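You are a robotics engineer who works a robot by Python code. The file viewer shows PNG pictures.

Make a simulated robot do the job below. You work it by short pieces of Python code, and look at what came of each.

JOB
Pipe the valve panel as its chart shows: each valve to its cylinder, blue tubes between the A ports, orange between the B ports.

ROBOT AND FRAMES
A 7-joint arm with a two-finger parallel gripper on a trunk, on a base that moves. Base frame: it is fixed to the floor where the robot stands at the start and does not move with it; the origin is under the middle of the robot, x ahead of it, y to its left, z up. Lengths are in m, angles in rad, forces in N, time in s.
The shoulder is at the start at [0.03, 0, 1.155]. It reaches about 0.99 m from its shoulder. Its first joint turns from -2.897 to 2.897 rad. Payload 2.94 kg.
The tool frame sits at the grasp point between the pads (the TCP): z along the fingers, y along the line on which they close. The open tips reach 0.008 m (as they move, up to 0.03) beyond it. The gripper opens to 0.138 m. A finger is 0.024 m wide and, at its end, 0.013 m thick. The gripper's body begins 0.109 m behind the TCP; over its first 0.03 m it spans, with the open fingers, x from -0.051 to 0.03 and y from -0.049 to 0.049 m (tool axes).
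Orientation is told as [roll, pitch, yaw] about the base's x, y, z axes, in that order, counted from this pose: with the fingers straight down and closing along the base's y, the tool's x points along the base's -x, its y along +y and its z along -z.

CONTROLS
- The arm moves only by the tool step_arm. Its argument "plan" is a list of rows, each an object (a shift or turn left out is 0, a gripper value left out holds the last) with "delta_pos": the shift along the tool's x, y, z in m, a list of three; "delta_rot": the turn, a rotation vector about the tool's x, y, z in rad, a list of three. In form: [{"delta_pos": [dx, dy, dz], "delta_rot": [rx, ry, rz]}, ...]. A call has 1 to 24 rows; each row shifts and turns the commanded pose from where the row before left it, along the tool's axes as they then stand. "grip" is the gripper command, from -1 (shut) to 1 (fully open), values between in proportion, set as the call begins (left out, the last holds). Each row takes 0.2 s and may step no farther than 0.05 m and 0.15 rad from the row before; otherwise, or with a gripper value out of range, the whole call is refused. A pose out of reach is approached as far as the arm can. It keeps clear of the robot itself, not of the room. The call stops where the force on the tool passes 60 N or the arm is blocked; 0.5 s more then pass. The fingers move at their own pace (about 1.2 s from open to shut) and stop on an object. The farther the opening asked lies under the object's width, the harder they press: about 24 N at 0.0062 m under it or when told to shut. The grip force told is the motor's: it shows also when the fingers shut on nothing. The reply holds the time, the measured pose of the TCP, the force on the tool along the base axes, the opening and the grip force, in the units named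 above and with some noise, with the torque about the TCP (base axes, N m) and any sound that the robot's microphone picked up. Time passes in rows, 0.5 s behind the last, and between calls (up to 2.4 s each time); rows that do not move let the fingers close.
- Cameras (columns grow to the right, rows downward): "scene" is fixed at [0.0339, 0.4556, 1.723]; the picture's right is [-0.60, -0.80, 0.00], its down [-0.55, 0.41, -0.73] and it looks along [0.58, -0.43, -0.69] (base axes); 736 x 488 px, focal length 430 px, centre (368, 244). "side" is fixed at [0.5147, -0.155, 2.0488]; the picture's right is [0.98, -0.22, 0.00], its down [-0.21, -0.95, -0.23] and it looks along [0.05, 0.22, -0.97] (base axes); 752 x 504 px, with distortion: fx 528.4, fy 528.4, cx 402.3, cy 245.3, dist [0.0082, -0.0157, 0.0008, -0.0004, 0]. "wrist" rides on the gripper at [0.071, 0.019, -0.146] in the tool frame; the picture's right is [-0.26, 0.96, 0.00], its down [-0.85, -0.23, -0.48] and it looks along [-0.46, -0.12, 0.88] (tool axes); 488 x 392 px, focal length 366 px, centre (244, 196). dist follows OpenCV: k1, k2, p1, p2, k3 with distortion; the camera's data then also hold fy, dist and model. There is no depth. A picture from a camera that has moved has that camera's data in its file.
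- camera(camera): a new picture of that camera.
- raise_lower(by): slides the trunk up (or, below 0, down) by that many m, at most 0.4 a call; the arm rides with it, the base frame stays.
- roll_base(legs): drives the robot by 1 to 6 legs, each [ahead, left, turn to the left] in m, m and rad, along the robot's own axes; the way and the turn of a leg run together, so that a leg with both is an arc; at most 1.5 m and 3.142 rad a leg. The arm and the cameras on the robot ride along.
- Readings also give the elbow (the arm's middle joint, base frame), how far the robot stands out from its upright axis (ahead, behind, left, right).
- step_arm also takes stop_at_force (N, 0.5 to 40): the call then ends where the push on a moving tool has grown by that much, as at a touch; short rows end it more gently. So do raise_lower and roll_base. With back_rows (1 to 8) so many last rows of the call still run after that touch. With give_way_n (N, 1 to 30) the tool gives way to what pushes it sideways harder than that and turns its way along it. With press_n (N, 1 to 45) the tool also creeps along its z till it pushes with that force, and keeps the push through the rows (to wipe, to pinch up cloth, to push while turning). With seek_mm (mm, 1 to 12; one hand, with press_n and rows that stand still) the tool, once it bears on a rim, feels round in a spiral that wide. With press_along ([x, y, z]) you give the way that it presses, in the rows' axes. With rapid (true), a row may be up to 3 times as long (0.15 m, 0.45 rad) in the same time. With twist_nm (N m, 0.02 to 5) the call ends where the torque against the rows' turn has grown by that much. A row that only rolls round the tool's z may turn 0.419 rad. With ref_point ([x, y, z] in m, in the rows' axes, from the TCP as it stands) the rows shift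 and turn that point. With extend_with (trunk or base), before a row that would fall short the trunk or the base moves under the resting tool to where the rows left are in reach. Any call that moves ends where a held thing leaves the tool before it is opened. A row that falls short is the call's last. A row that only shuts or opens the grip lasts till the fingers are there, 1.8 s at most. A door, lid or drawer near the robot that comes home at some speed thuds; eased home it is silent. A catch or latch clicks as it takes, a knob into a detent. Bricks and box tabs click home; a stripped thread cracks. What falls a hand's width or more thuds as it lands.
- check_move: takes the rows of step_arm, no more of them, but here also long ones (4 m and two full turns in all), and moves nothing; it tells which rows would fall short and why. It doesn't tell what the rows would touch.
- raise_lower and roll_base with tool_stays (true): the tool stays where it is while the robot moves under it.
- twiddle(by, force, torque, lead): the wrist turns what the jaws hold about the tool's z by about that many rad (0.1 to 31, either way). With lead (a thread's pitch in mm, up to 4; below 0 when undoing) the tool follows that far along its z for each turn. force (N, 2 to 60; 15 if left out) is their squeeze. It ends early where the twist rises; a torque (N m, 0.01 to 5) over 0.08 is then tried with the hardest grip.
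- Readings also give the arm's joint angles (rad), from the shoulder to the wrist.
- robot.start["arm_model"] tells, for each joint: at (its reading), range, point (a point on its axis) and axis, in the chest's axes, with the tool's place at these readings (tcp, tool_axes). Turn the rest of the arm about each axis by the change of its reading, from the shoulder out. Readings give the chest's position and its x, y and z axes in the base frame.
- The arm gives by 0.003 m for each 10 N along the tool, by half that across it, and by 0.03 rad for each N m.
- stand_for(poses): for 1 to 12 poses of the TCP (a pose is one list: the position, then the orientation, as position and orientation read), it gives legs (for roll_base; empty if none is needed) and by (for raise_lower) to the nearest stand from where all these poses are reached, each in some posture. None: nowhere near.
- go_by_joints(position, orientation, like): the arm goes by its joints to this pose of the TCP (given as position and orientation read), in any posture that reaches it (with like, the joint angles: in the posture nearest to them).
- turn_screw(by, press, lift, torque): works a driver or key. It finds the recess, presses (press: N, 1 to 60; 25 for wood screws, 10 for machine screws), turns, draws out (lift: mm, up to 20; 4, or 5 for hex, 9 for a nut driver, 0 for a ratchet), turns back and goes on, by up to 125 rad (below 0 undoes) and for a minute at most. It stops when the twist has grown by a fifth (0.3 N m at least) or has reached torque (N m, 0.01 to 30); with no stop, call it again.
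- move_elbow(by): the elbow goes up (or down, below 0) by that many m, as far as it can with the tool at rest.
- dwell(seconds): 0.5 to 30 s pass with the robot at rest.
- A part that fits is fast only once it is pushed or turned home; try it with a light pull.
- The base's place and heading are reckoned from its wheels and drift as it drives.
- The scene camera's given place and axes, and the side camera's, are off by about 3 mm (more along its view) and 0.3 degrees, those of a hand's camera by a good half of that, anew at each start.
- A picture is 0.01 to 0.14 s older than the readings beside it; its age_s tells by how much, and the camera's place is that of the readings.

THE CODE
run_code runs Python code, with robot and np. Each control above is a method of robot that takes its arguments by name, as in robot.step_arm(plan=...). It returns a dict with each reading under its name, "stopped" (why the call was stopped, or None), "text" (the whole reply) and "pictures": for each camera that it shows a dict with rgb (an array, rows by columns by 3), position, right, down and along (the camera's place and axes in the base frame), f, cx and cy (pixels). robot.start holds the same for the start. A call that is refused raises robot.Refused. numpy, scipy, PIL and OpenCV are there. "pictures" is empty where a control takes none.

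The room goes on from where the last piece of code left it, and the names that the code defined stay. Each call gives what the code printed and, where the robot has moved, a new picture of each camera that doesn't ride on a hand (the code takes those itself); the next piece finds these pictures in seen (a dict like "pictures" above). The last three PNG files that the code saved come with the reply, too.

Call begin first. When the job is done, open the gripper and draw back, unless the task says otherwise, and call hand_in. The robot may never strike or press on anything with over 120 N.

Request:
begin()

```text
The code runs in /workdir/runs/start0.
time: 0.0
position: [0.3339, 0.2245, 1.3907]
orientation: [0.038, -0.011, -0.036]
ft_force: [-0.5, -1.2, -0.6]
ft_torque: [-0.02, 0.0, 0.0]
grip_width: 0.1379
grasp_force: 0.0
joint angles: [-0.703, 0.051, -0.091, 1.176, 0.031, 1.881, 0.658]
elbow: [0.0725, 0.0304, 1.5109]
trunk travel left (down, up): [-0.375, 0.079]
robot x, y, heading: [0.0011, 0.0002, -0.0]
stands out: [0.385, 0.283, 0.316, 0.283]
chest position: [-0.0004, -0.001, 1.1556]
chest axes: [[1.0, 0.0, 0.0], [0.0, 1.0, 0.0], [0.0, 0.0, 1.0]]
at 0 s; pictures: scene, side
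```

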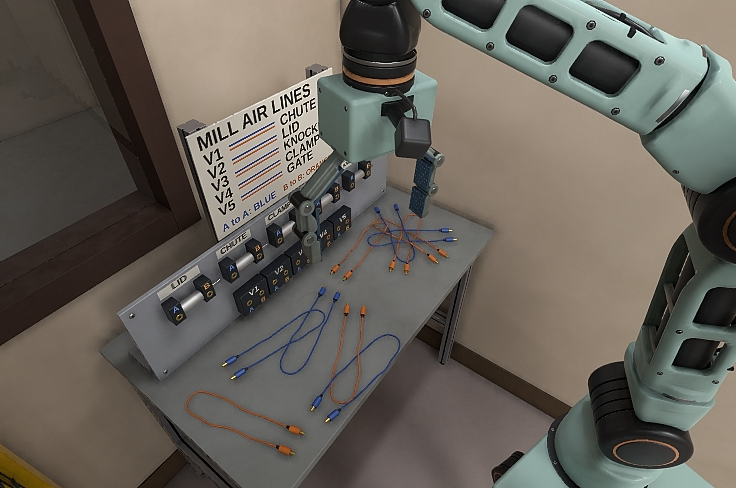

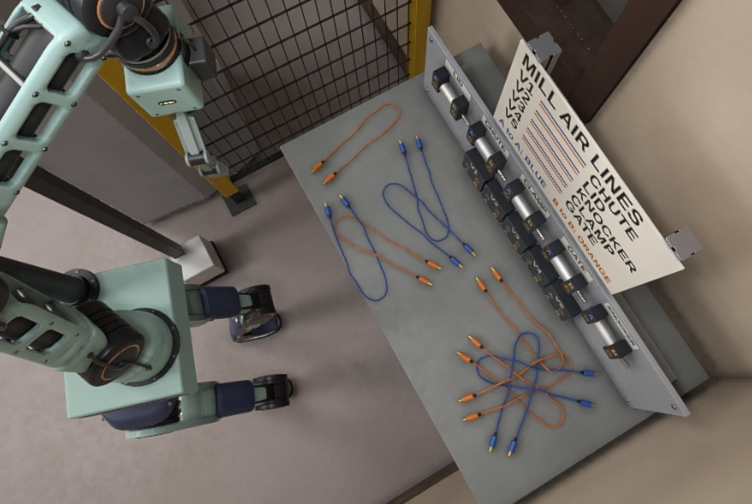

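```python
import cv2, time
from PIL import Image
print(robot.start.keys())
for k,v in robot.start.items():
    if k!='pictures': print(k, v)
for n,p in robot.start['pictures'].items():
    print(n, {k:(v if k!='rgb' else v.shape) for k,v in p.items()})
def save(name, arr, scale=1, crop=None):
    a=arr
    if crop is not None:
        x0,y0,x1,y1=crop
        a=a[y0:y1,x0:x1]
    if scale!=1:
        a=cv2.resize(a,None,fx=scale,fy=scale,interpolation=cv2.INTER_CUBIC)
    Image.fromarray(a).save(name)
P=robot.start['pictures']
save('a.png',P['scene']['rgb'],3,(90,40,510,488))
save('b.png',P['side']['rgb'],3,(270,20,730,504))
w=robot.camera(camera='wrist')
print(w['text'])
print({k:(v if k!='rgb' else v.shape) for k,v in w['pictures']['wrist'].items()})
save('c.png',w['pictures']['wrist']['rgb'],2)
```

```text
dict_keys(['stopped', 'text', 'time', 'position', 'orientation', 'ft_force', 'ft_torque', 'grip_width', 'grasp_force', 'joint angles', 'elbow', 'trunk travel left (down, up)', 'robot x, y, heading', 'stands out', 'chest position', 'chest axes', 'pictures', 'arm_model'])
stopped None
text time: 0.0
position: [0.3339, 0.2245, 1.3907]
orientation: [0.038, -0.011, -0.036]
ft_force: [-0.5, -1.2, -0.6]
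ft_torque: [-0.02, 0.0, 0.0]
grip_width: 0.1379
grasp_force: 0.0
joint angles: [-0.703, 0.051, -0.091, 1.176, 0.031, 1.881, 0.658]
elbow: [0.0725, 0.0304, 1.5109]
trunk travel left (down, up): [-0.375, 0.079]
robot x, y, heading: [0.0011, 0.0002, -0.0]
stands out: [0.385, 0.283, 0.316, 0.283]
chest position: [-0.0004, -0.001, 1.1556]
chest axes: [[1.0, 0.0, 0.0], [0.0, 1.0, 0.0], [0.0, 0.0, 1.0]]
time 0.0
position [0.3339, 0.2245, 1.3907]
orientation [0.038, -0.011, -0.036]
ft_force [-0.5, -1.2, -0.6]
ft_torque [-0.02, 0.0, 0.0]
grip_width 0.1379
grasp_force 0.0
joint angles [-0.703, 0.051, -0.091, 1.176, 0.031, 1.881, 0.658]
elbow [0.0725, 0.0304, 1.5109]
trunk travel left (down, up) [-0.375, 0.079]
robot x, y, heading [0.0011, 0.0002, -0.0]
stands out [0.385, 0.283, 0.316, 0.283]
chest position [-0.0004, -0.001, 1.1556]
chest axes [[1.0, 0.0, 0.0], [0.0, 1.0, 0.0], [0.0, 0.0, 1.0]]
arm_model {'at': [-0.70372, 0.05096, -0.09041, 1.17653, 0.03072, 1.88164, 0.65851], 'range': [[-2.86234, 2.86234], [-1.46608, 2.05949], [-2.56563, 2.56563], [0.03491, 2.56563], [-2.86234, 2.86234], [-2.00713, 2.00713], [-3.00197, 3.00197]], 'point': [[0.03, 0.0, -0.14], [0.03, 0.0, 0.0], [0.0342, 0.0036, 0.1079], [0.0719, 0.0315, 0.3578], [0.1486, 0.0859, 0.4277], [0.3316, 0.2152, 0.5078], [0.3325, 0.2179, 0.4379]], 'axis': [[0.0, 0.0, -1.0], [-0.647, 0.7625, 0.0], [0.0389, 0.033, 0.9987], [-0.5757, 0.8177, -0.0046], [0.769, 0.5434, 0.3367], [-0.584, 0.8114, 0.0243], [0.0123, 0.0388, -0.9992]], 'slides': [False, False, False, False, False, False, False], 'tcp': [0.3349, 0.2258, 0.2361], 'tool_axes': [[-0.9993, 0.0353, -0.0109], [0.0349, 0.9986, 0.0392], [0.0123, 0.0388, -0.9992]]}
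scene {'position': array([0.0339, 0.4556, 1.723 ]), 'right': array([-0.5969, -0.8023,  0.    ]), 'down': array([-0.551 ,  0.4099, -0.7269]), 'along': array([ 0.5832, -0.4339, -0.6867]), 'f': 430.5, 'cx': 368.0, 'cy': 244.0, 'age_s': 0.071, 'rgb': (488, 736, 3)}
wrist {'position': array([0.2617, 0.2411, 1.5359]), 'right': array([0.2949, 0.9546, 0.0417]), 'down': array([ 0.8345, -0.2786,  0.4754]), 'along': array([ 0.4654, -0.1054, -0.8788]), 'f': 365.5, 'cx': 244.0, 'cy': 196.0, 'age_s': 0.038, 'rgb': (392, 488, 3)}
side {'position': array([ 0.5147, -0.155 ,  2.0488]), 'right': array([ 0.9755, -0.2199,  0.    ]), 'down': array([-0.2141, -0.9497, -0.2287]), 'along': array([ 0.0503,  0.2231, -0.9735]), 'f': 528.4, 'cx': 402.3, 'cy': 245.3, 'fy': 528.4, 'dist': array([ 0.0082, -0.0157,  0.0008, -0.0004,  0.    ]), 'model': 'radial', 'age_s': 0.09, 'rgb': (504, 752, 3)}
taken
{'position': array([0.2617, 0.2411, 1.5359]), 'right': array([0.2949, 0.9546, 0.0417]), 'down': array([ 0.8345, -0.2786,  0.4754]), 'along': array([ 0.4654, -0.1054, -0.8788]), 'f': 365.5, 'cx': 244.0, 'cy': 196.0, 'age_s': 0.038, 'rgb': (392, 488, 3)}
at 0 s; pictures: a.png, b.png, c.png
```

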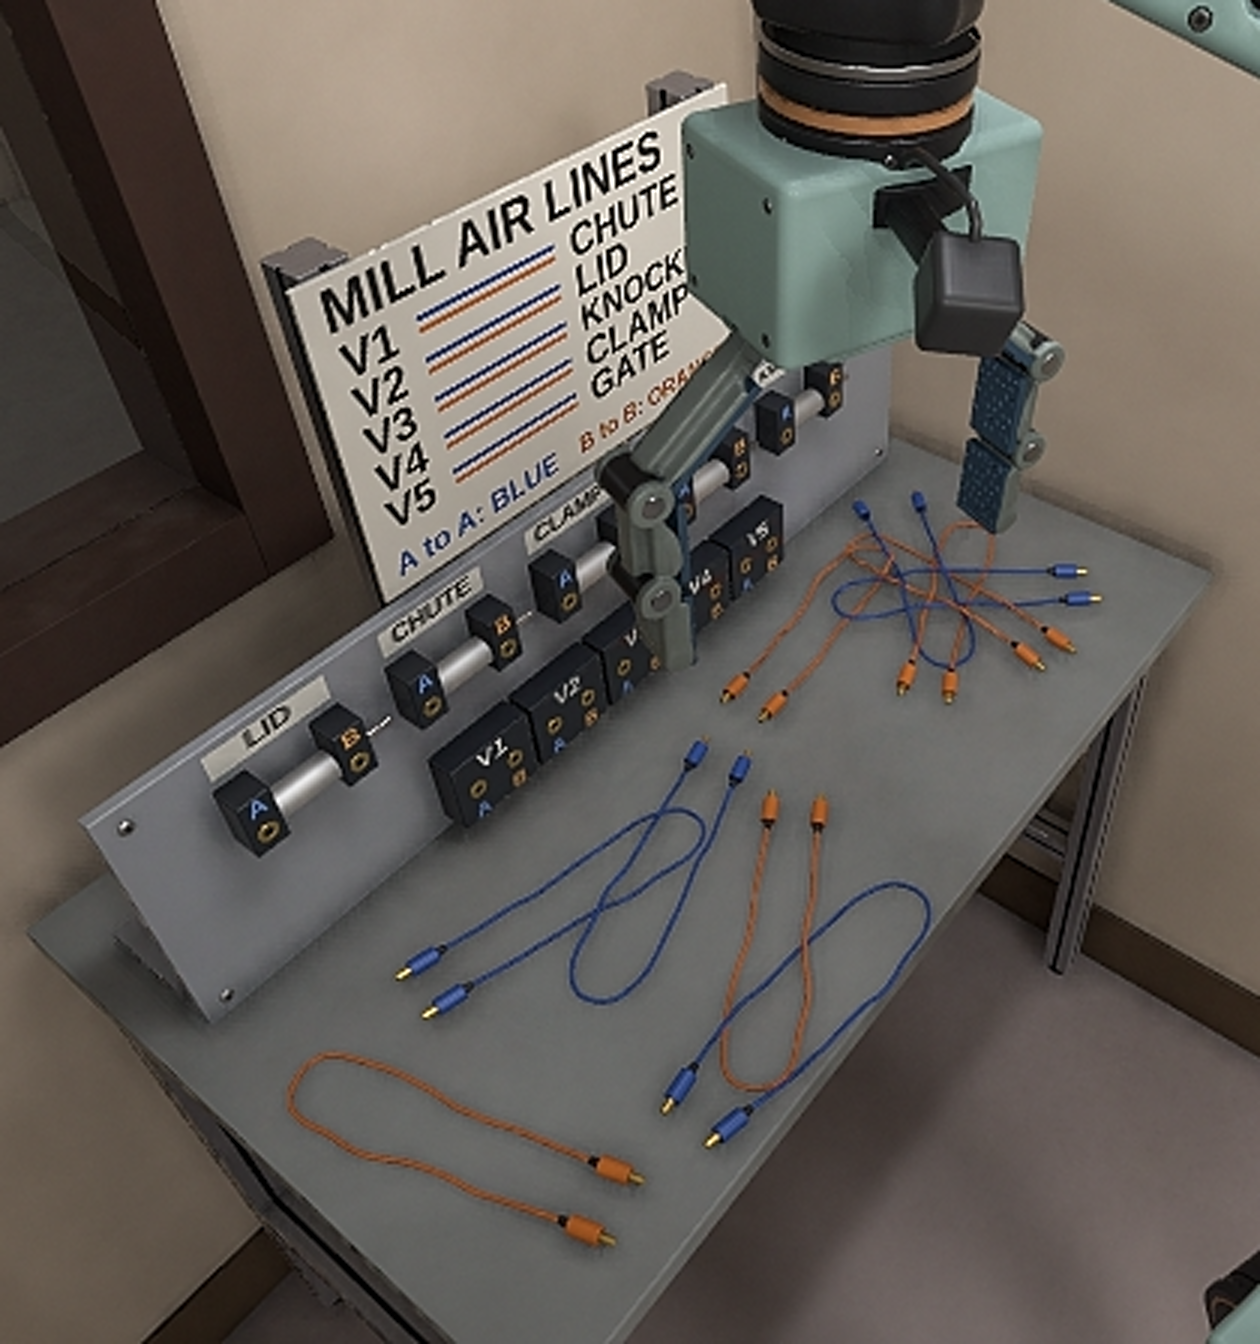

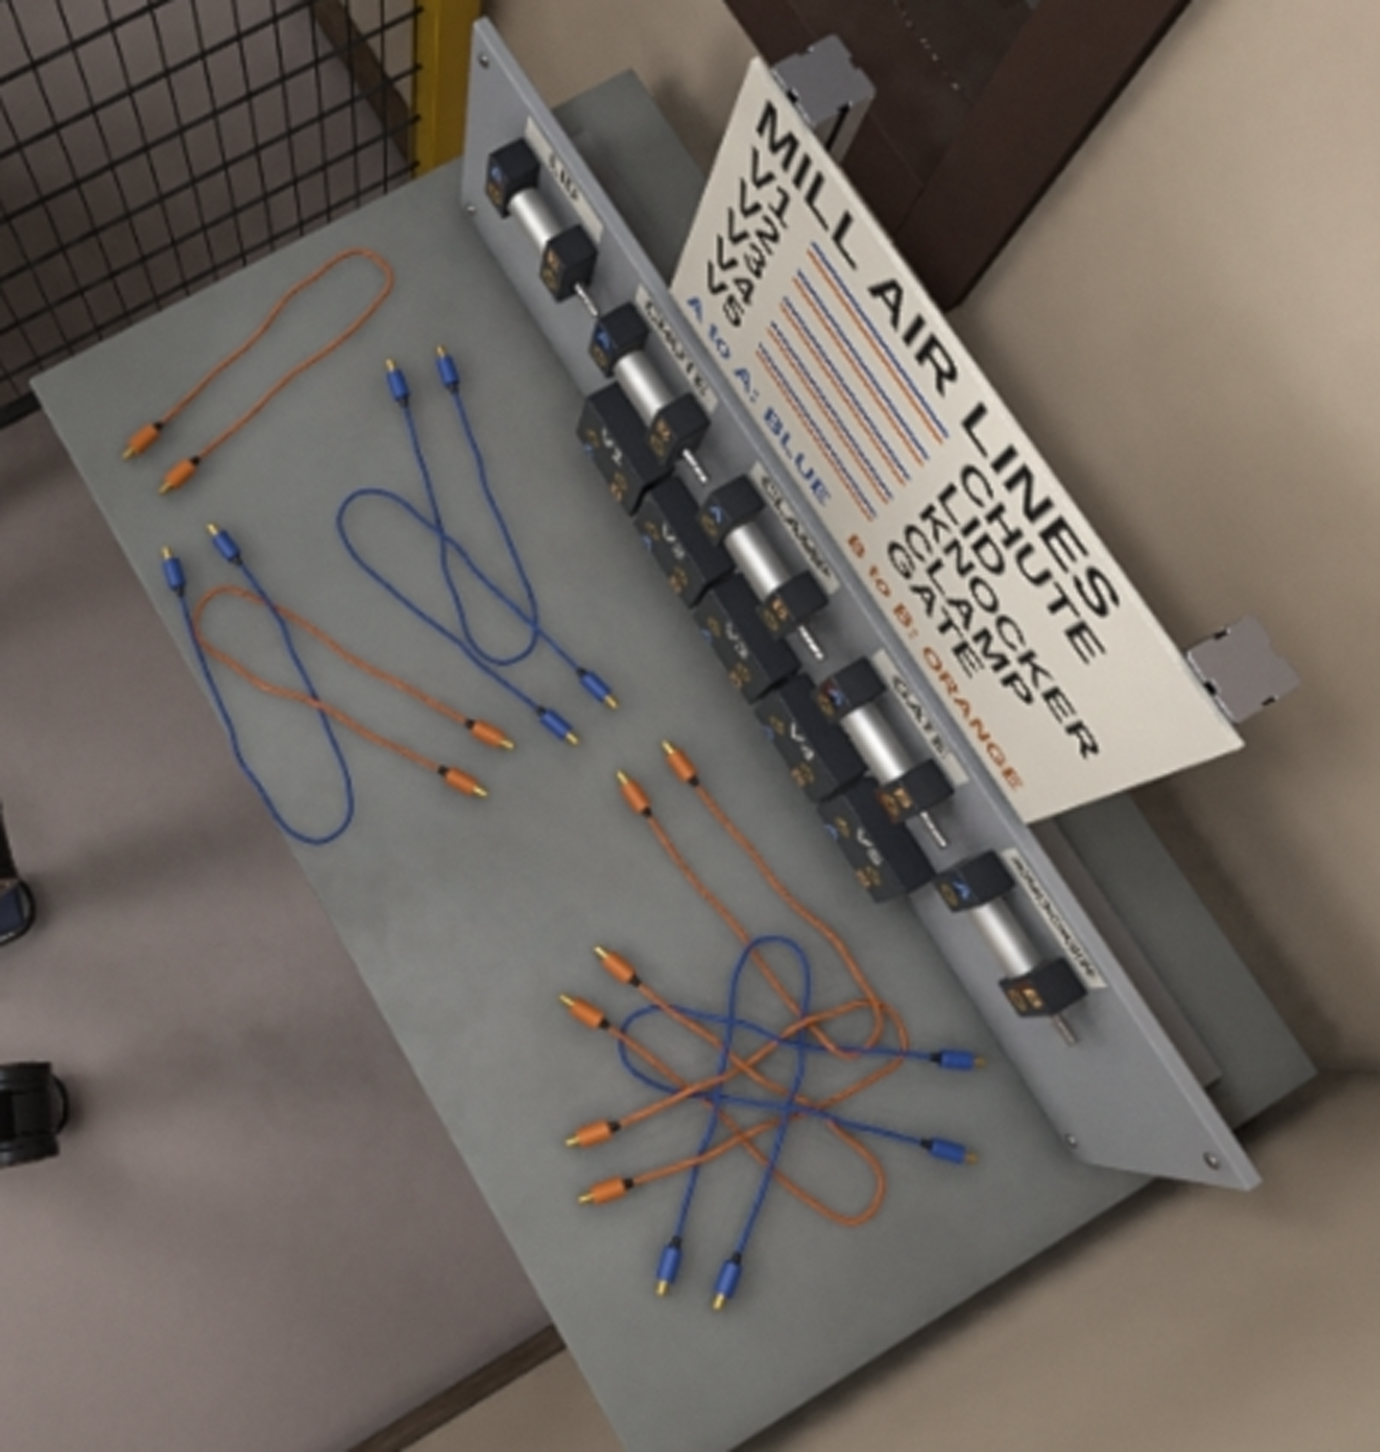

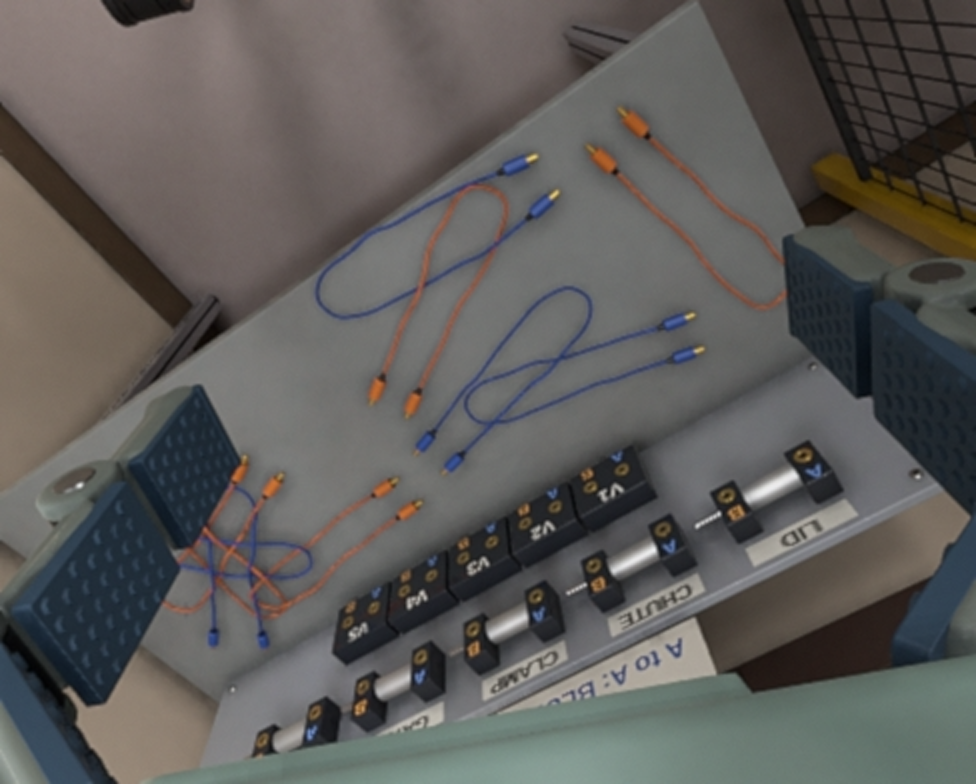

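```python
from scipy.spatial.transform import Rotation as Rot
np.set_printoptions(precision=4,suppress=True,linewidth=160)
def ray(p,u,v):
    fy=p.get('fy',p['f'])
    x=(u-p['cx'])/p['f']; y=(v-p['cy'])/fy
    if 'dist' in p:
        K=np.array([[p['f'],0,p['cx']],[0,fy,p['cy']],[0,0,1]])
        x,y=cv2.undistortPoints(np.array([[[u,v]]],float),K,np.array(p['dist'],float))[0,0]
    d=np.array(p['right'])*x+np.array(p['down'])*y+np.array(p['along'])
    return np.array(p['position'],float),d/np.linalg.norm(d)
def proj(p,X):
    X=np.asarray(X,float); d=X-np.array(p['position'])
    z=d@p['along']; x=d@p['right']/z; y=d@p['down']/z
    if 'dist' in p:
        k1,k2,p1,p2,k3=p['dist']; r2=x*x+y*y; s=1+k1*r2+k2*r2*r2+k3*r2**3
        x,y=x*s+2*p1*x*y+p2*(r2+2*x*x), y*s+p1*(r2+2*y*y)+2*p2*x*y
    return np.stack([p['cx']+p['f']*x,p['cy']+p.get('fy',p['f'])*y],-1)
def tri(rs):
    A=np.zeros((3,3));b=np.zeros(3)
    for o,d in rs:
        M=np.eye(3)-np.outer(d,d);A+=M;b+=M@o
    X=np.linalg.solve(A,b)
    return X,[float(np.linalg.norm(np.cross(X-o,d))) for o,d in rs]
def onplane(p,u,v,P0,n):
    o,d=ray(p,u,v); return o+d*((np.array(P0)-o)@n)/(d@n)
S=P['scene'];D=P['side'];W=w['pictures']['wrist']
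fa=lambda u,v:ray(S,90+(u+.5)/3-.5,40+(v+.5)/3-.5)
fb=lambda u,v:ray(D,270+(u+.5)/3-.5,20+(v+.5)/3-.5)
fc=lambda u,v:ray(W,(u+.5)/2-.5,(v+.5)/2-.5)
pts={'screwTL':((126,827),(484,62),(916,475)),
'screwBL':((227,995),(470,210),(812,367)),
'screwBR':((879,453),(1071,1141),(233,689)),
'LID_A':((268,831),(495,196),(805,456)),
'LID_B':((360,762),(549,276),(731,495)),
'V1A':((478,789),(590,435),(621,473)),
'V5B':((772,543),(872,878),None),
'KN_B':((834,398),(1020,1003),(263,741)),
'or1':((617,1170),(143,439),(635,123)),
'or2':((586,1230),(181,474),(603,159)),
'b1':((423,960),(448,369),(686,354)),
'b2':((1068,571),(946,1151),None),
'tabFL':(None,(31,380),(695,2)),
'tabBL':((26,933),(632,69),None),
}
for k,(a,b,c) in pts.items():
    rs=[f(*q) for f,q in ((fa,a),(fb,b),(fc,c)) if q]
    X,e=tri(rs); print(k,X,np.round(e,4))
```

```text
screwTL [0.7323 0.5151 1.0269] [0.0074 0.0023 0.0059]
screwBL [0.7314 0.5156 0.8165] [0.0079 0.0021 0.0066]
screwBR [ 0.994  -0.3302  0.8093] [0.0059 0.0011 0.0048]
LID_A [0.7254 0.4403 0.9707] [0.0068 0.0024 0.0045]
LID_B [0.7472 0.365  0.9727] [0.005  0.0004 0.0046]
V1A [0.7718 0.2781 0.8562] [0.0066 0.0016 0.0067]
V5B [ 0.8938 -0.1077  0.8521] [0.0044 0.0044]
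KN_B [ 0.9287 -0.2153  0.9667] [0.0062 0.0021 0.0043]
or1 [0.4135 0.3558 0.8596] [0.0072 0.0075 0.0136]
or2 [0.4455 0.3614 0.7416] [0.0151 0.0083 0.0181]
b1 [0.6794 0.3821 0.8031] [0.0064 0.0002 0.0063]
b2 [ 0.8281 -0.3626  0.776 ] [0.0894 0.0894]
tabFL [0.3313 0.4493 0.7988] [0.0029 0.0029]
tabBL [0.9088 0.6348 0.7946] [0.004 0.004]
at 0 s; pictures: none, as the robot has not moved
```

```python
Z=np.array([0,0,1.])
for nm,(u,v) in {'blockA':(183,285),'blockB':(228,272),'blockC':(210,238),'wheelL':(281,325),'wheelR':(292,390),'fencefoot':(240,205),'wall1':(390,498),'wall2':(455,465)}.items():
    print(nm,onplane(D,u,v,[0,0,0.03],Z))
for nm,(u,v) in {'tabFL':(280,147),'tabF2':(476,500),'tabBR':(708,378),'tabBL':(481,43)}.items():
    print(nm,onplane(D,u,v,[0,0,0.795],Z))
print(onplane(S,494,232,[0,0,.795],Z))
AM=robot.start['arm_model']
q0=np.array(AM['at']);QR=np.array(AM['range']);AP=np.array(AM['point']);AX=np.array(AM['axis']);AX=AX/np.linalg.norm(AX,axis=1)[:,None]
T0p=np.array(AM['tcp']);T0R=Rot.from_matrix(np.array(AM['tool_axes']).T).as_matrix()
def rodr(a,t):
    K=np.array([[0,-a[2],a[1]],[a[2],0,-a[0]],[-a[1],a[0],0]])
    return np.eye(3)+np.sin(t)*K+(1-np.cos(t))*K@K
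def fk(q):
    R=np.eye(3);p=np.zeros(3);ps=[];ax=[]
    for i in range(7):
        ps.append(R@AP[i]+p);ax.append(R@AX[i])
        Ri=rodr(AX[i],q[i]-q0[i]);pi=AP[i]-Ri@AP[i]
        p=R@pi+p;R=R@Ri
    return R@T0p+p,R@T0R,np.array(ps),np.array(ax)
p_,R_,ps,ax=fk(np.zeros(7));print(p_,R_);print(ps);print(ax)
R0=np.diag([-1.,1,-1])
def o2R(o): return Rot.from_euler('xyz',o).as_matrix()@R0
def R2o(R): return Rot.from_matrix(R@R0).as_euler('xyz')
print(o2R(robot.start['orientation']).T)
save('a.png',D['rgb'],2)
```

```text
blockA [-0.2392  0.3404  0.03  ]
blockB [-0.063   0.3527  0.03  ]
blockC [-0.1122  0.5029  0.03  ]
wheelL [0.1028 0.1063 0.03  ]
wheelR [ 0.1025 -0.1369  0.03  ]
fencefoot [0.0233 0.6116 0.03  ]
wall1 [ 0.3759 -0.5745  0.03  ]
wall2 [ 0.6255 -0.5196  0.03  ]
tabFL [0.3322 0.4519 0.795 ]
tabF2 [ 0.611  -0.4609  0.795 ]
tabBR [ 1.1968 -0.3278  0.795 ]
tabBL [0.9076 0.629  0.795 ]
[ 0.6241 -0.4915  0.795 ]
[0.0302 0.0001 0.982 ] [[ 1.     -0.0001  0.0001]
 [ 0.0001  1.      0.0001]
 [-0.0001 -0.0001  1.    ]]
[[ 0.03    0.     -0.14  ]
 [ 0.03    0.      0.    ]
 [ 0.03    0.      0.108 ]
 [ 0.0642 -0.      0.36  ]
 [ 0.03   -0.      0.4721]
 [ 0.0301 -0.      0.71  ]
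 [ 0.0301 -0.      0.78  ]]
[[ 0.      0.     -1.    ]
 [ 0.0001  1.      0.    ]
 [ 0.0001 -0.      1.    ]
 [-0.      1.      0.    ]
 [ 0.0001  0.0001  1.    ]
 [-0.      1.     -0.0001]
 [ 0.0001  0.0001  1.    ]]
[[-0.9993  0.036  -0.011 ]
 [ 0.0355  0.9986  0.038 ]
 [ 0.0124  0.0376 -0.9992]]
at 0 s; pictures: a.png
```

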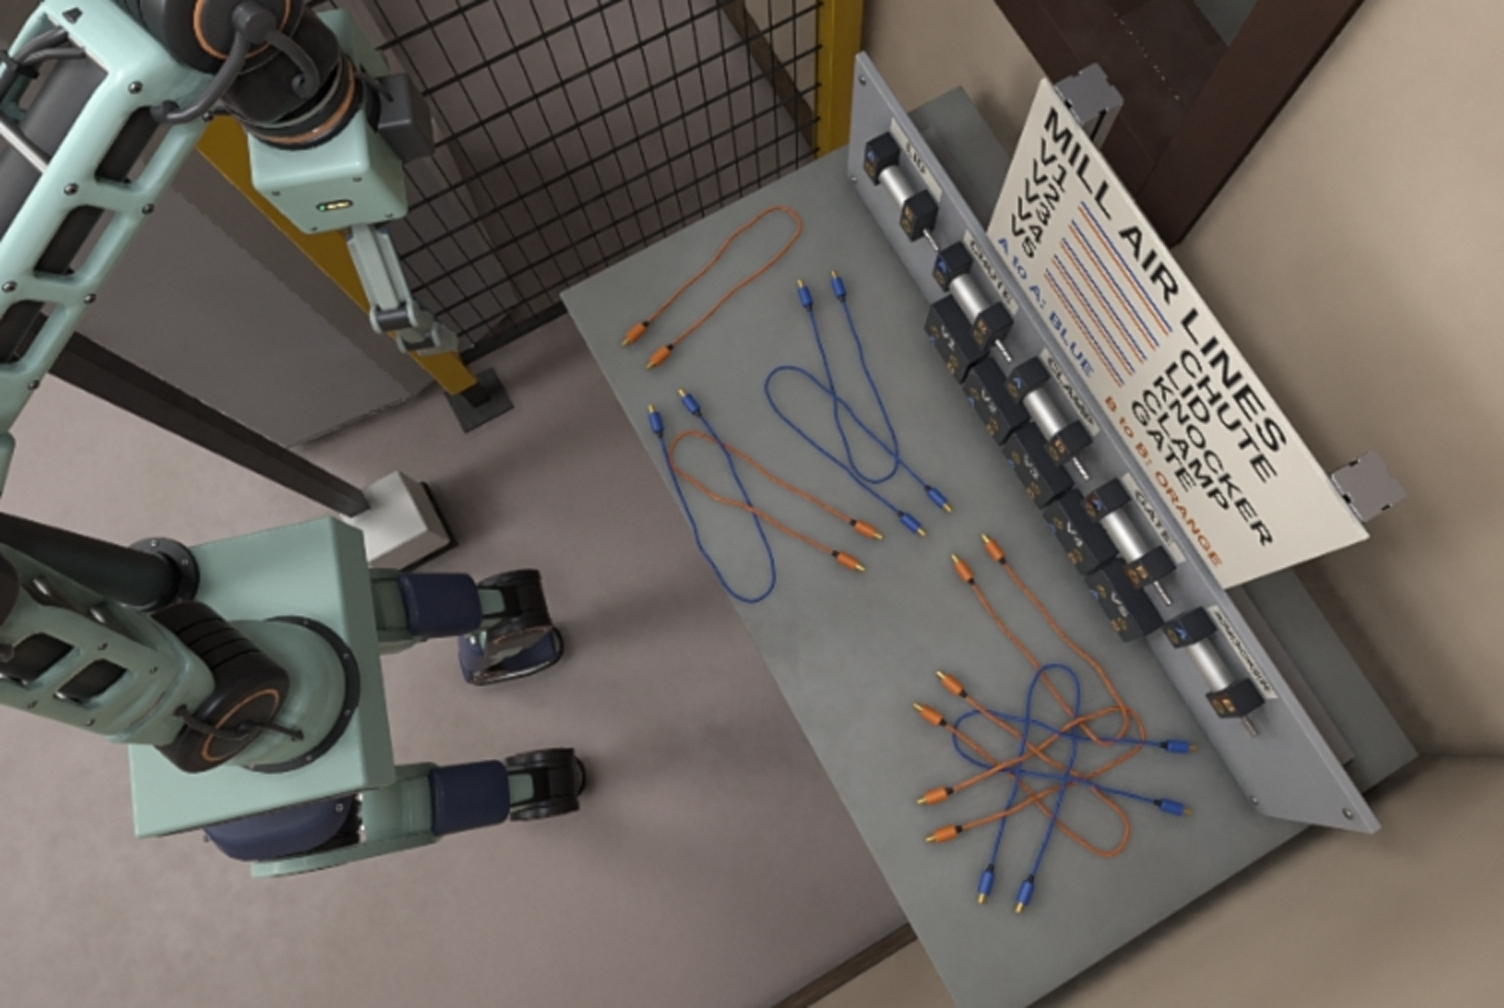

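```python
r=robot.roll_base(legs=[[0.17,-0.114,0],[0,0,0.30]])
print(r['text'])
```

```text
time: 2.8
position: [0.4267, 0.2011, 1.3908]
orientation: [0.039, -0.01, 0.263]
ft_force: [-0.7, 0.0, 0.9]
ft_torque: [-0.04, -0.02, -0.04]
grip_width: 0.1379
grasp_force: 0.0
joint angles: [-0.703, 0.051, -0.091, 1.176, 0.03, 1.881, 0.658]
elbow: [0.2328, -0.0639, 1.5108]
trunk travel left (down, up): [-0.375, 0.079]
robot x, y, heading: [0.1723, -0.1123, 0.301]
stands out: [0.385, 0.283, 0.316, 0.283]
chest position: [0.1732, -0.1134, 1.1556]
chest axes: [[0.956, 0.2934, 0.0002], [-0.2934, 0.956, 0.0], [-0.0002, 0.0, 1.0]]
at 3 s; pictures: scene, side
```

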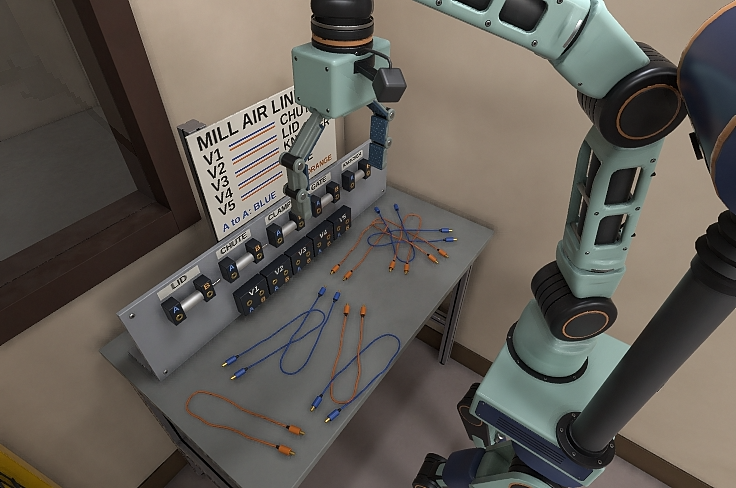

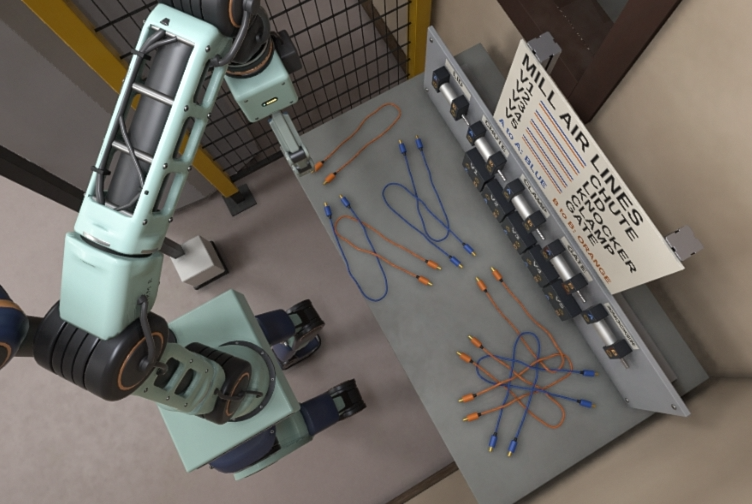

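```python
YAW0=0.301
RW=Rot.from_euler('z',YAW0).as_matrix()   # work frame (u into panel, v left, z) -> base
def toW(p): return np.asarray(p,float)@RW
def toB(p): return np.asarray(p,float)@RW.T
last={}
def upd(r):
    global last
    last=r; return r
def pose(r=None):
    r=r or last
    return toW(r['position']), RW.T@o2R(r['orientation'])
L=[]
for i in range(8):
    r=upd(robot.dwell(seconds=0.5))
    c=robot.camera(camera='wrist')
    pw=c['pictures']['wrist']
    L.append(list(r['position'])+list(r['orientation'])+list(pw['position'])+list(pw['along'])+list(r['ft_force']))
print(c.keys()); print(r.keys()); print(r['text'])
L=np.array(L);print(L);print(L.std(0))
```

```text
dict_keys(['stopped', 'text', 'taken', 'pictures'])
dict_keys(['stopped', 'text', 'time', 'position', 'orientation', 'ft_force', 'mean force', 'ft_torque', 'grip_width', 'grasp_force', 'joint angles', 'elbow', 'trunk travel left (down, up)', 'robot x, y, heading', 'stands out', 'chest position', 'chest axes', 'pictures'])
time: 6.9
position: [0.4267, 0.2012, 1.3907]
orientation: [0.039, -0.01, 0.265]
ft_force: [0.0, -0.3, 0.2]
mean force: [-0.29, 0.74, -0.24]
ft_torque: [0.02, 0.03, 0.0]
grip_width: 0.1379
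grasp_force: 0.0
joint angles: [-0.703, 0.051, -0.091, 1.176, 0.031, 1.881, 0.658]
elbow: [0.2328, -0.0639, 1.5108]
trunk travel left (down, up): [-0.375, 0.079]
robot x, y, heading: [0.1723, -0.1123, 0.301]
stands out: [0.385, 0.283, 0.316, 0.283]
chest position: [0.1733, -0.1134, 1.1556]
chest axes: [[0.9559, 0.2938, 0.0], [-0.2938, 0.9559, 0.0], [0.0, 0.0, 1.0]]
[[ 0.4267  0.2012  1.3907  0.041  -0.01    0.265   0.353   0.1951  1.5358  0.4762  0.034  -0.8787  0.     -0.2     0.9   ]
 [ 0.4267  0.2012  1.3907  0.039  -0.01    0.265   0.3529  0.1951  1.5358  0.4762  0.0341 -0.8787  0.2     0.1     0.6   ]
 [ 0.4267  0.2012  1.3907  0.039  -0.01    0.265   0.3529  0.1951  1.5358  0.4762  0.0341 -0.8787 -0.7    -0.4     0.4   ]
 [ 0.4267  0.2012  1.3908  0.039  -0.01    0.265   0.3529  0.1951  1.5358  0.4762  0.0341 -0.8787 -0.3    -0.5    -0.5   ]
 [ 0.4267  0.2012  1.3907  0.039  -0.01    0.265   0.3529  0.1951  1.5358  0.4762  0.0341 -0.8787 -0.4     0.1    -0.4   ]
 [ 0.4267  0.2012  1.3907  0.039  -0.01    0.265   0.3529  0.1951  1.5358  0.4762  0.034  -0.8787  0.3     0.4    -0.4   ]
 [ 0.4267  0.2012  1.3907  0.039  -0.01    0.265   0.3529  0.1951  1.5358  0.4762  0.0341 -0.8787 -0.2    -0.4    -0.1   ]
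 [ 0.4267  0.2012  1.3907  0.039  -0.01    0.265   0.3529  0.1951  1.5358  0.4762  0.0341 -0.8787  0.     -0.3     0.2   ]]
[0.     0.     0.     0.0007 0.     0.     0.     0.     0.     0.     0.     0.     0.308  0.2958 0.4859]
at 7 s; pictures: scene, side
```

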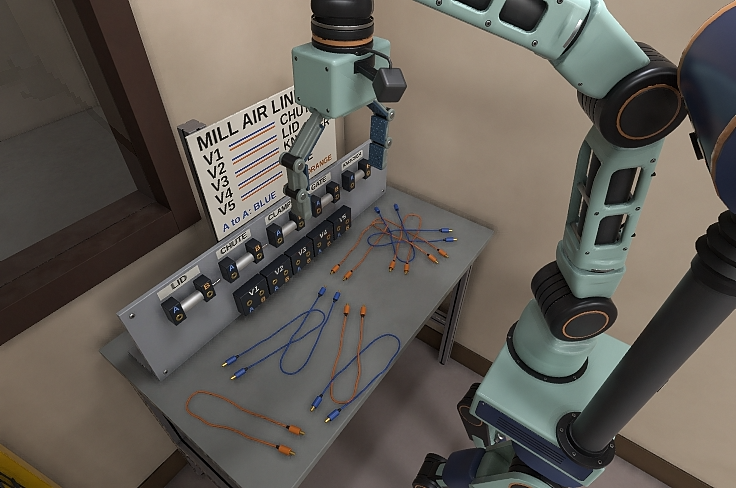

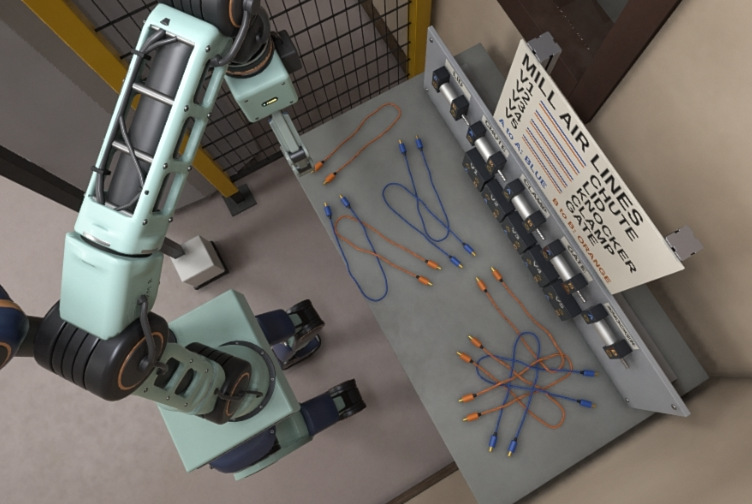

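```python
def Rt(psi,th,roll=0.):
    psi,th,roll=np.radians([psi,th,roll])
    d=np.array([np.cos(psi),np.sin(psi),0]);l=np.cross(Z,d)
    z=np.sin(th)*d-np.cos(th)*Z; x=-np.cos(th)*d-np.sin(th)*Z
    return rodr(d,roll)@np.stack([x,l,z],1)
def rows_to(p0,Ra,p1,Rb,step=0.04,astep=0.12,minrows=1):
    rv=Rot.from_matrix(Ra.T@Rb).as_rotvec()
    n=int(max(minrows,np.ceil(np.linalg.norm(p1-p0)/step),np.ceil(np.linalg.norm(rv)/astep)))
    rows=[];R=Ra.copy();dR=Rot.from_rotvec(rv/n).as_matrix()
    for i in range(n):
        rows.append({'delta_pos':[float(x) for x in R.T@((p1-p0)/n)],'delta_rot':[float(x) for x in rv/n]})
        R=R@dR
    return rows
STILL={'delta_pos':[0,0,0],'delta_rot':[0,0,0]}
def run_rows(rows,**kw):
    for i in range(0,len(rows),24):
        r=upd(robot.step_arm(plan=rows[i:i+24],**kw))
        if r['stopped']:
            print('STOPPED:',r['stopped']);break
    return r
def err(p1,Rb):
    p,R=pose();return p1-p,Rot.from_matrix(Rb@R.T).as_rotvec()
def go(p1,Rb=None,step=0.04,astep=0.12,verbose=False,**kw):
    p0,Ra=pose();p1=np.array(p1,float)
    if Rb is None:Rb=Ra
    r=run_rows(rows_to(p0,Ra,p1,Rb,step,astep),**kw)
    e,a=err(p1,Rb)
    if verbose or np.linalg.norm(e)>0.003 or np.linalg.norm(a)>0.02: print('go err mm',np.round(e*1000,1),'deg',np.round(np.degrees(a),2),'q',r['joint angles'])
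    return r
def camW(p):
    q=dict(p)
    for k in('position','right','down','along'): q[k]=toW(p[k])
    return q
def snap(name='wrist'):
    p=camW(robot.camera(camera=name)['pictures'][name]);p['tp'],p['tR']=pose();p['name']=name;p['gw']=last['grip_width'];return p
print(pose())
r=go([0.55,0.1,1.2],Rt(0,20),verbose=True)
r=go([0.62,0.1,1.02],Rt(0,40),verbose=True)
print(r['text'])
w1=snap();save('a.png',w1['rgb'][::-1,::-1].copy(),2.5)
```

```text
(array([0.4672, 0.0656, 1.3907]), array([[-0.9993,  0.0356,  0.0114],
       [ 0.036 ,  0.9986,  0.0386],
       [-0.01  ,  0.039 , -0.9992]]))
go err mm [ 0.   1.  -0.3] deg [-0.05 -0.    0.21] q [-0.74, 0.037, -0.017, 1.794, -0.26, 1.059, 0.826]
go err mm [-0.8 -3.4  1.2] deg [-0.13 -0.12 -0.34] q [-0.984, 0.333, -0.271, 2.164, -1.279, 0.379, 1.902]
time: 10.0
position: [0.5622, 0.2828, 1.0188]
orientation: [0.003, -0.696, 0.305]
ft_force: [-0.4, -1.1, -0.2]
ft_torque: [0.02, 0.0, 0.03]
grip_width: 0.1379
grasp_force: 0.2
joint angles: [-0.984, 0.333, -0.271, 2.164, -1.279, 0.379, 1.902]
elbow: [0.2523, 0.0336, 1.4848]
joints allow a turn about the tool's z of: [3.316, -4.887]
trunk travel left (down, up): [-0.375, 0.079]
robot x, y, heading: [0.1723, -0.1123, 0.301]
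stands out: [0.503, 0.283, 0.356, 0.283]
chest position: [0.1737, -0.1139, 1.156]
chest axes: [[0.9558, 0.2939, 0.0005], [-0.2939, 0.9558, 0.0002], [-0.0004, -0.0004, 1.0]]
at 10 s; pictures: scene, side, a.png
```

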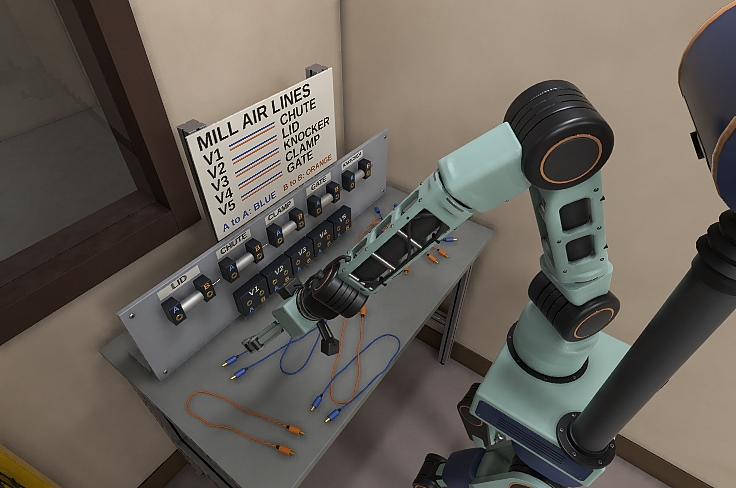

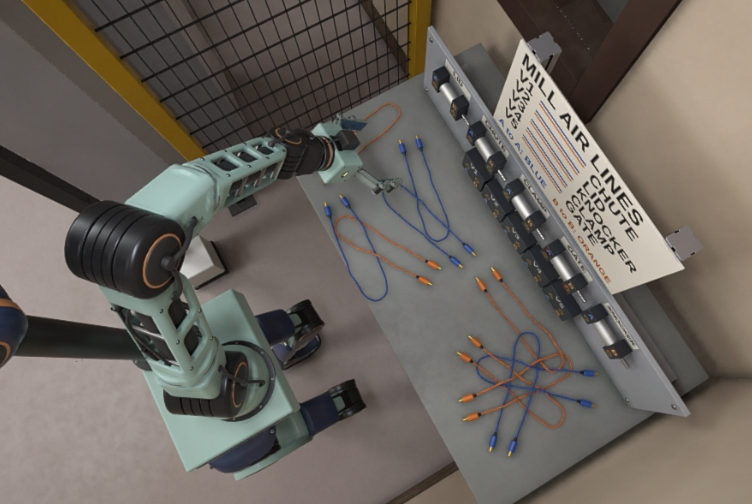

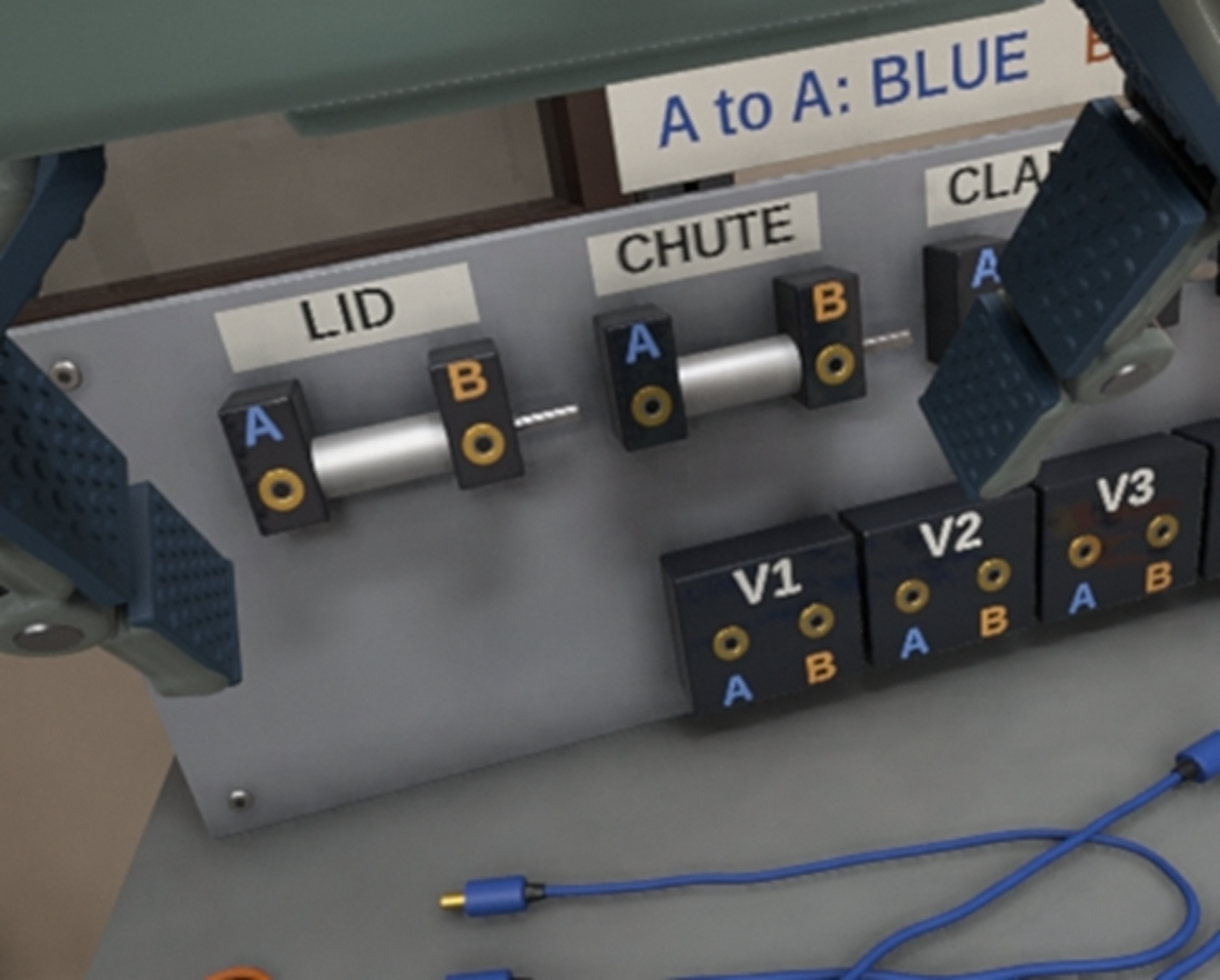

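```python
r=go([0.62,0.1,1.04],Rt(0,30),verbose=True)
r=upd(robot.raise_lower(by=-0.2,tool_stays=True))
print(r['text'])
```

```text
go err mm [-1.3  1.8 -1.1] deg [0.45 0.02 0.26] q [-0.721, 0.29, -0.044, 2.032, -0.693, 0.506, 1.243]
time: 14.5
position: [0.5631, 0.2783, 1.0415]
orientation: [-0.009, -0.526, 0.298]
ft_force: [0.4, 0.5, 0.2]
ft_torque: [-0.02, -0.02, 0.01]
grip_width: 0.1379
grasp_force: 0.1
joint angles: [-0.654, 0.082, 0.03, 1.684, -0.398, 0.993, 0.84]
elbow: [0.2386, -0.0505, 1.3092]
trunk travel left (down, up): [-0.175, 0.279]
robot x, y, heading: [0.1723, -0.1123, 0.301]
stands out: [0.502, 0.283, 0.353, 0.283]
chest position: [0.1729, -0.1136, 0.9551]
chest axes: [[0.9559, 0.2938, 0.0], [-0.2938, 0.9559, 0.0], [0.0, 0.0, 1.0]]
at 15 s; pictures: scene, side
```

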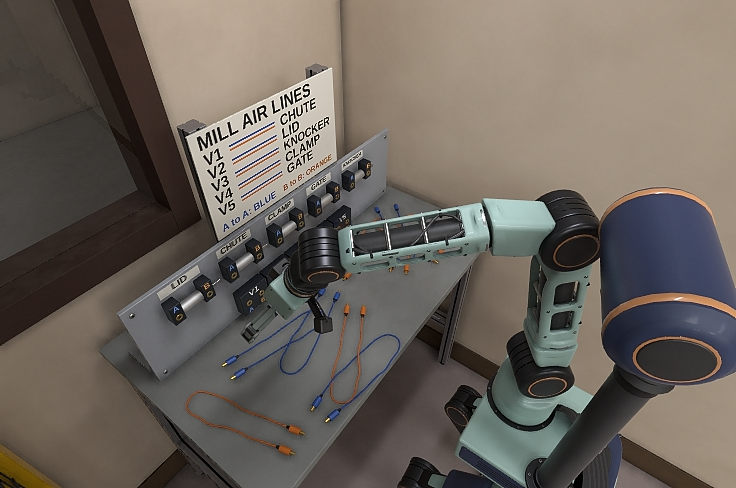

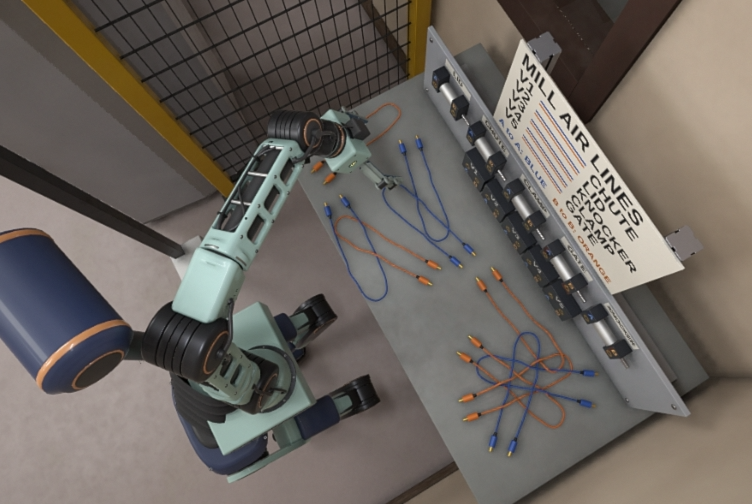

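```python
def go2(p1,Rb=None,tol=0.0006,n=2,**kw):
    p1=np.array(p1,float)
    if Rb is None: Rb=pose()[1]
    r=go(p1,Rb,**kw)
    for i in range(n):
        if r['stopped']:break
        e,a=err(p1,Rb)
        if np.linalg.norm(e)<tol and np.linalg.norm(a)<0.005:break
        r=go(p1,Rb)
    return r
def settle():
    return upd(robot.dwell(seconds=0.5))
SV=[]
for v in (0.17,0.02,-0.13,-0.28,-0.43):
    go([0.75,v,0.99],Rt(0,35));settle();SV.append(snap())
for v in (-0.34,-0.24,-0.14,-0.04,0.04):
    go([0.75,v,0.89],Rt(0,35));settle();SV.append(snap())
print(last['text'])
def flip(p): return p['rgb'][::-1,::-1].copy()
def mosaic(ims,nc):
    ims=list(ims)
    while len(ims)%nc: ims.append(np.zeros_like(ims[0]))
    return np.vstack([np.hstack(ims[i:i+nc]) for i in range(0,len(ims),nc)])
save('a.png',mosaic([flip(p) for p in SV],3))
save('b.png',flip(SV[-1]),2.5)
```

```text
go err mm [ 0.4 -0.4  3.4] deg [-0.38 -0.22 -0.09] q [0.246, 0.211, -0.03, 1.717, 0.281, 0.642, -0.452]
go err mm [-0.1  0.  -4.2] deg [-0.23 -0.05 -0.34] q [0.525, 0.377, -0.044, 1.468, 0.463, 0.819, -0.803]
go err mm [ 2.6 -4.   1.2] deg [0.19 0.07 0.07] q [0.12, 0.286, -0.059, 1.92, 0.342, 0.347, -0.463]
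go err mm [ 1.2  2.5 -1.6] deg [ 0.19 -0.22  0.02] q [-0.243, 0.281, -0.227, 1.925, 0.105, 0.339, -0.047]
go err mm [ 0.9  2.3 -2.2] deg [-0.05  0.07  0.02] q [-0.586, 0.325, -0.377, 1.88, -0.082, 0.363, 0.328]
time: 31.0
position: [0.7053, 0.2618, 0.8882]
orientation: [0.003, -0.608, 0.303]
ft_force: [-0.3, -0.2, -0.3]
mean force: [-0.23, 0.12, -0.28]
ft_torque: [-0.02, -0.01, -0.01]
grip_width: 0.1379
grasp_force: 0.1
joint angles: [-0.789, 0.417, -0.443, 1.775, -0.148, 0.428, 0.543]
elbow: [0.2953, 0.0417, 1.2751]
trunk travel left (down, up): [-0.175, 0.279]
robot x, y, heading: [0.1723, -0.1123, 0.301]
stands out: [0.633, 0.283, 0.295, 0.283]
chest position: [0.1729, -0.1136, 0.9551]
chest axes: [[0.9559, 0.2939, 0.0], [-0.2939, 0.9559, 0.0], [0.0, 0.0, 1.0]]
at 31 s; pictures: scene, side, a.png, b.png
```

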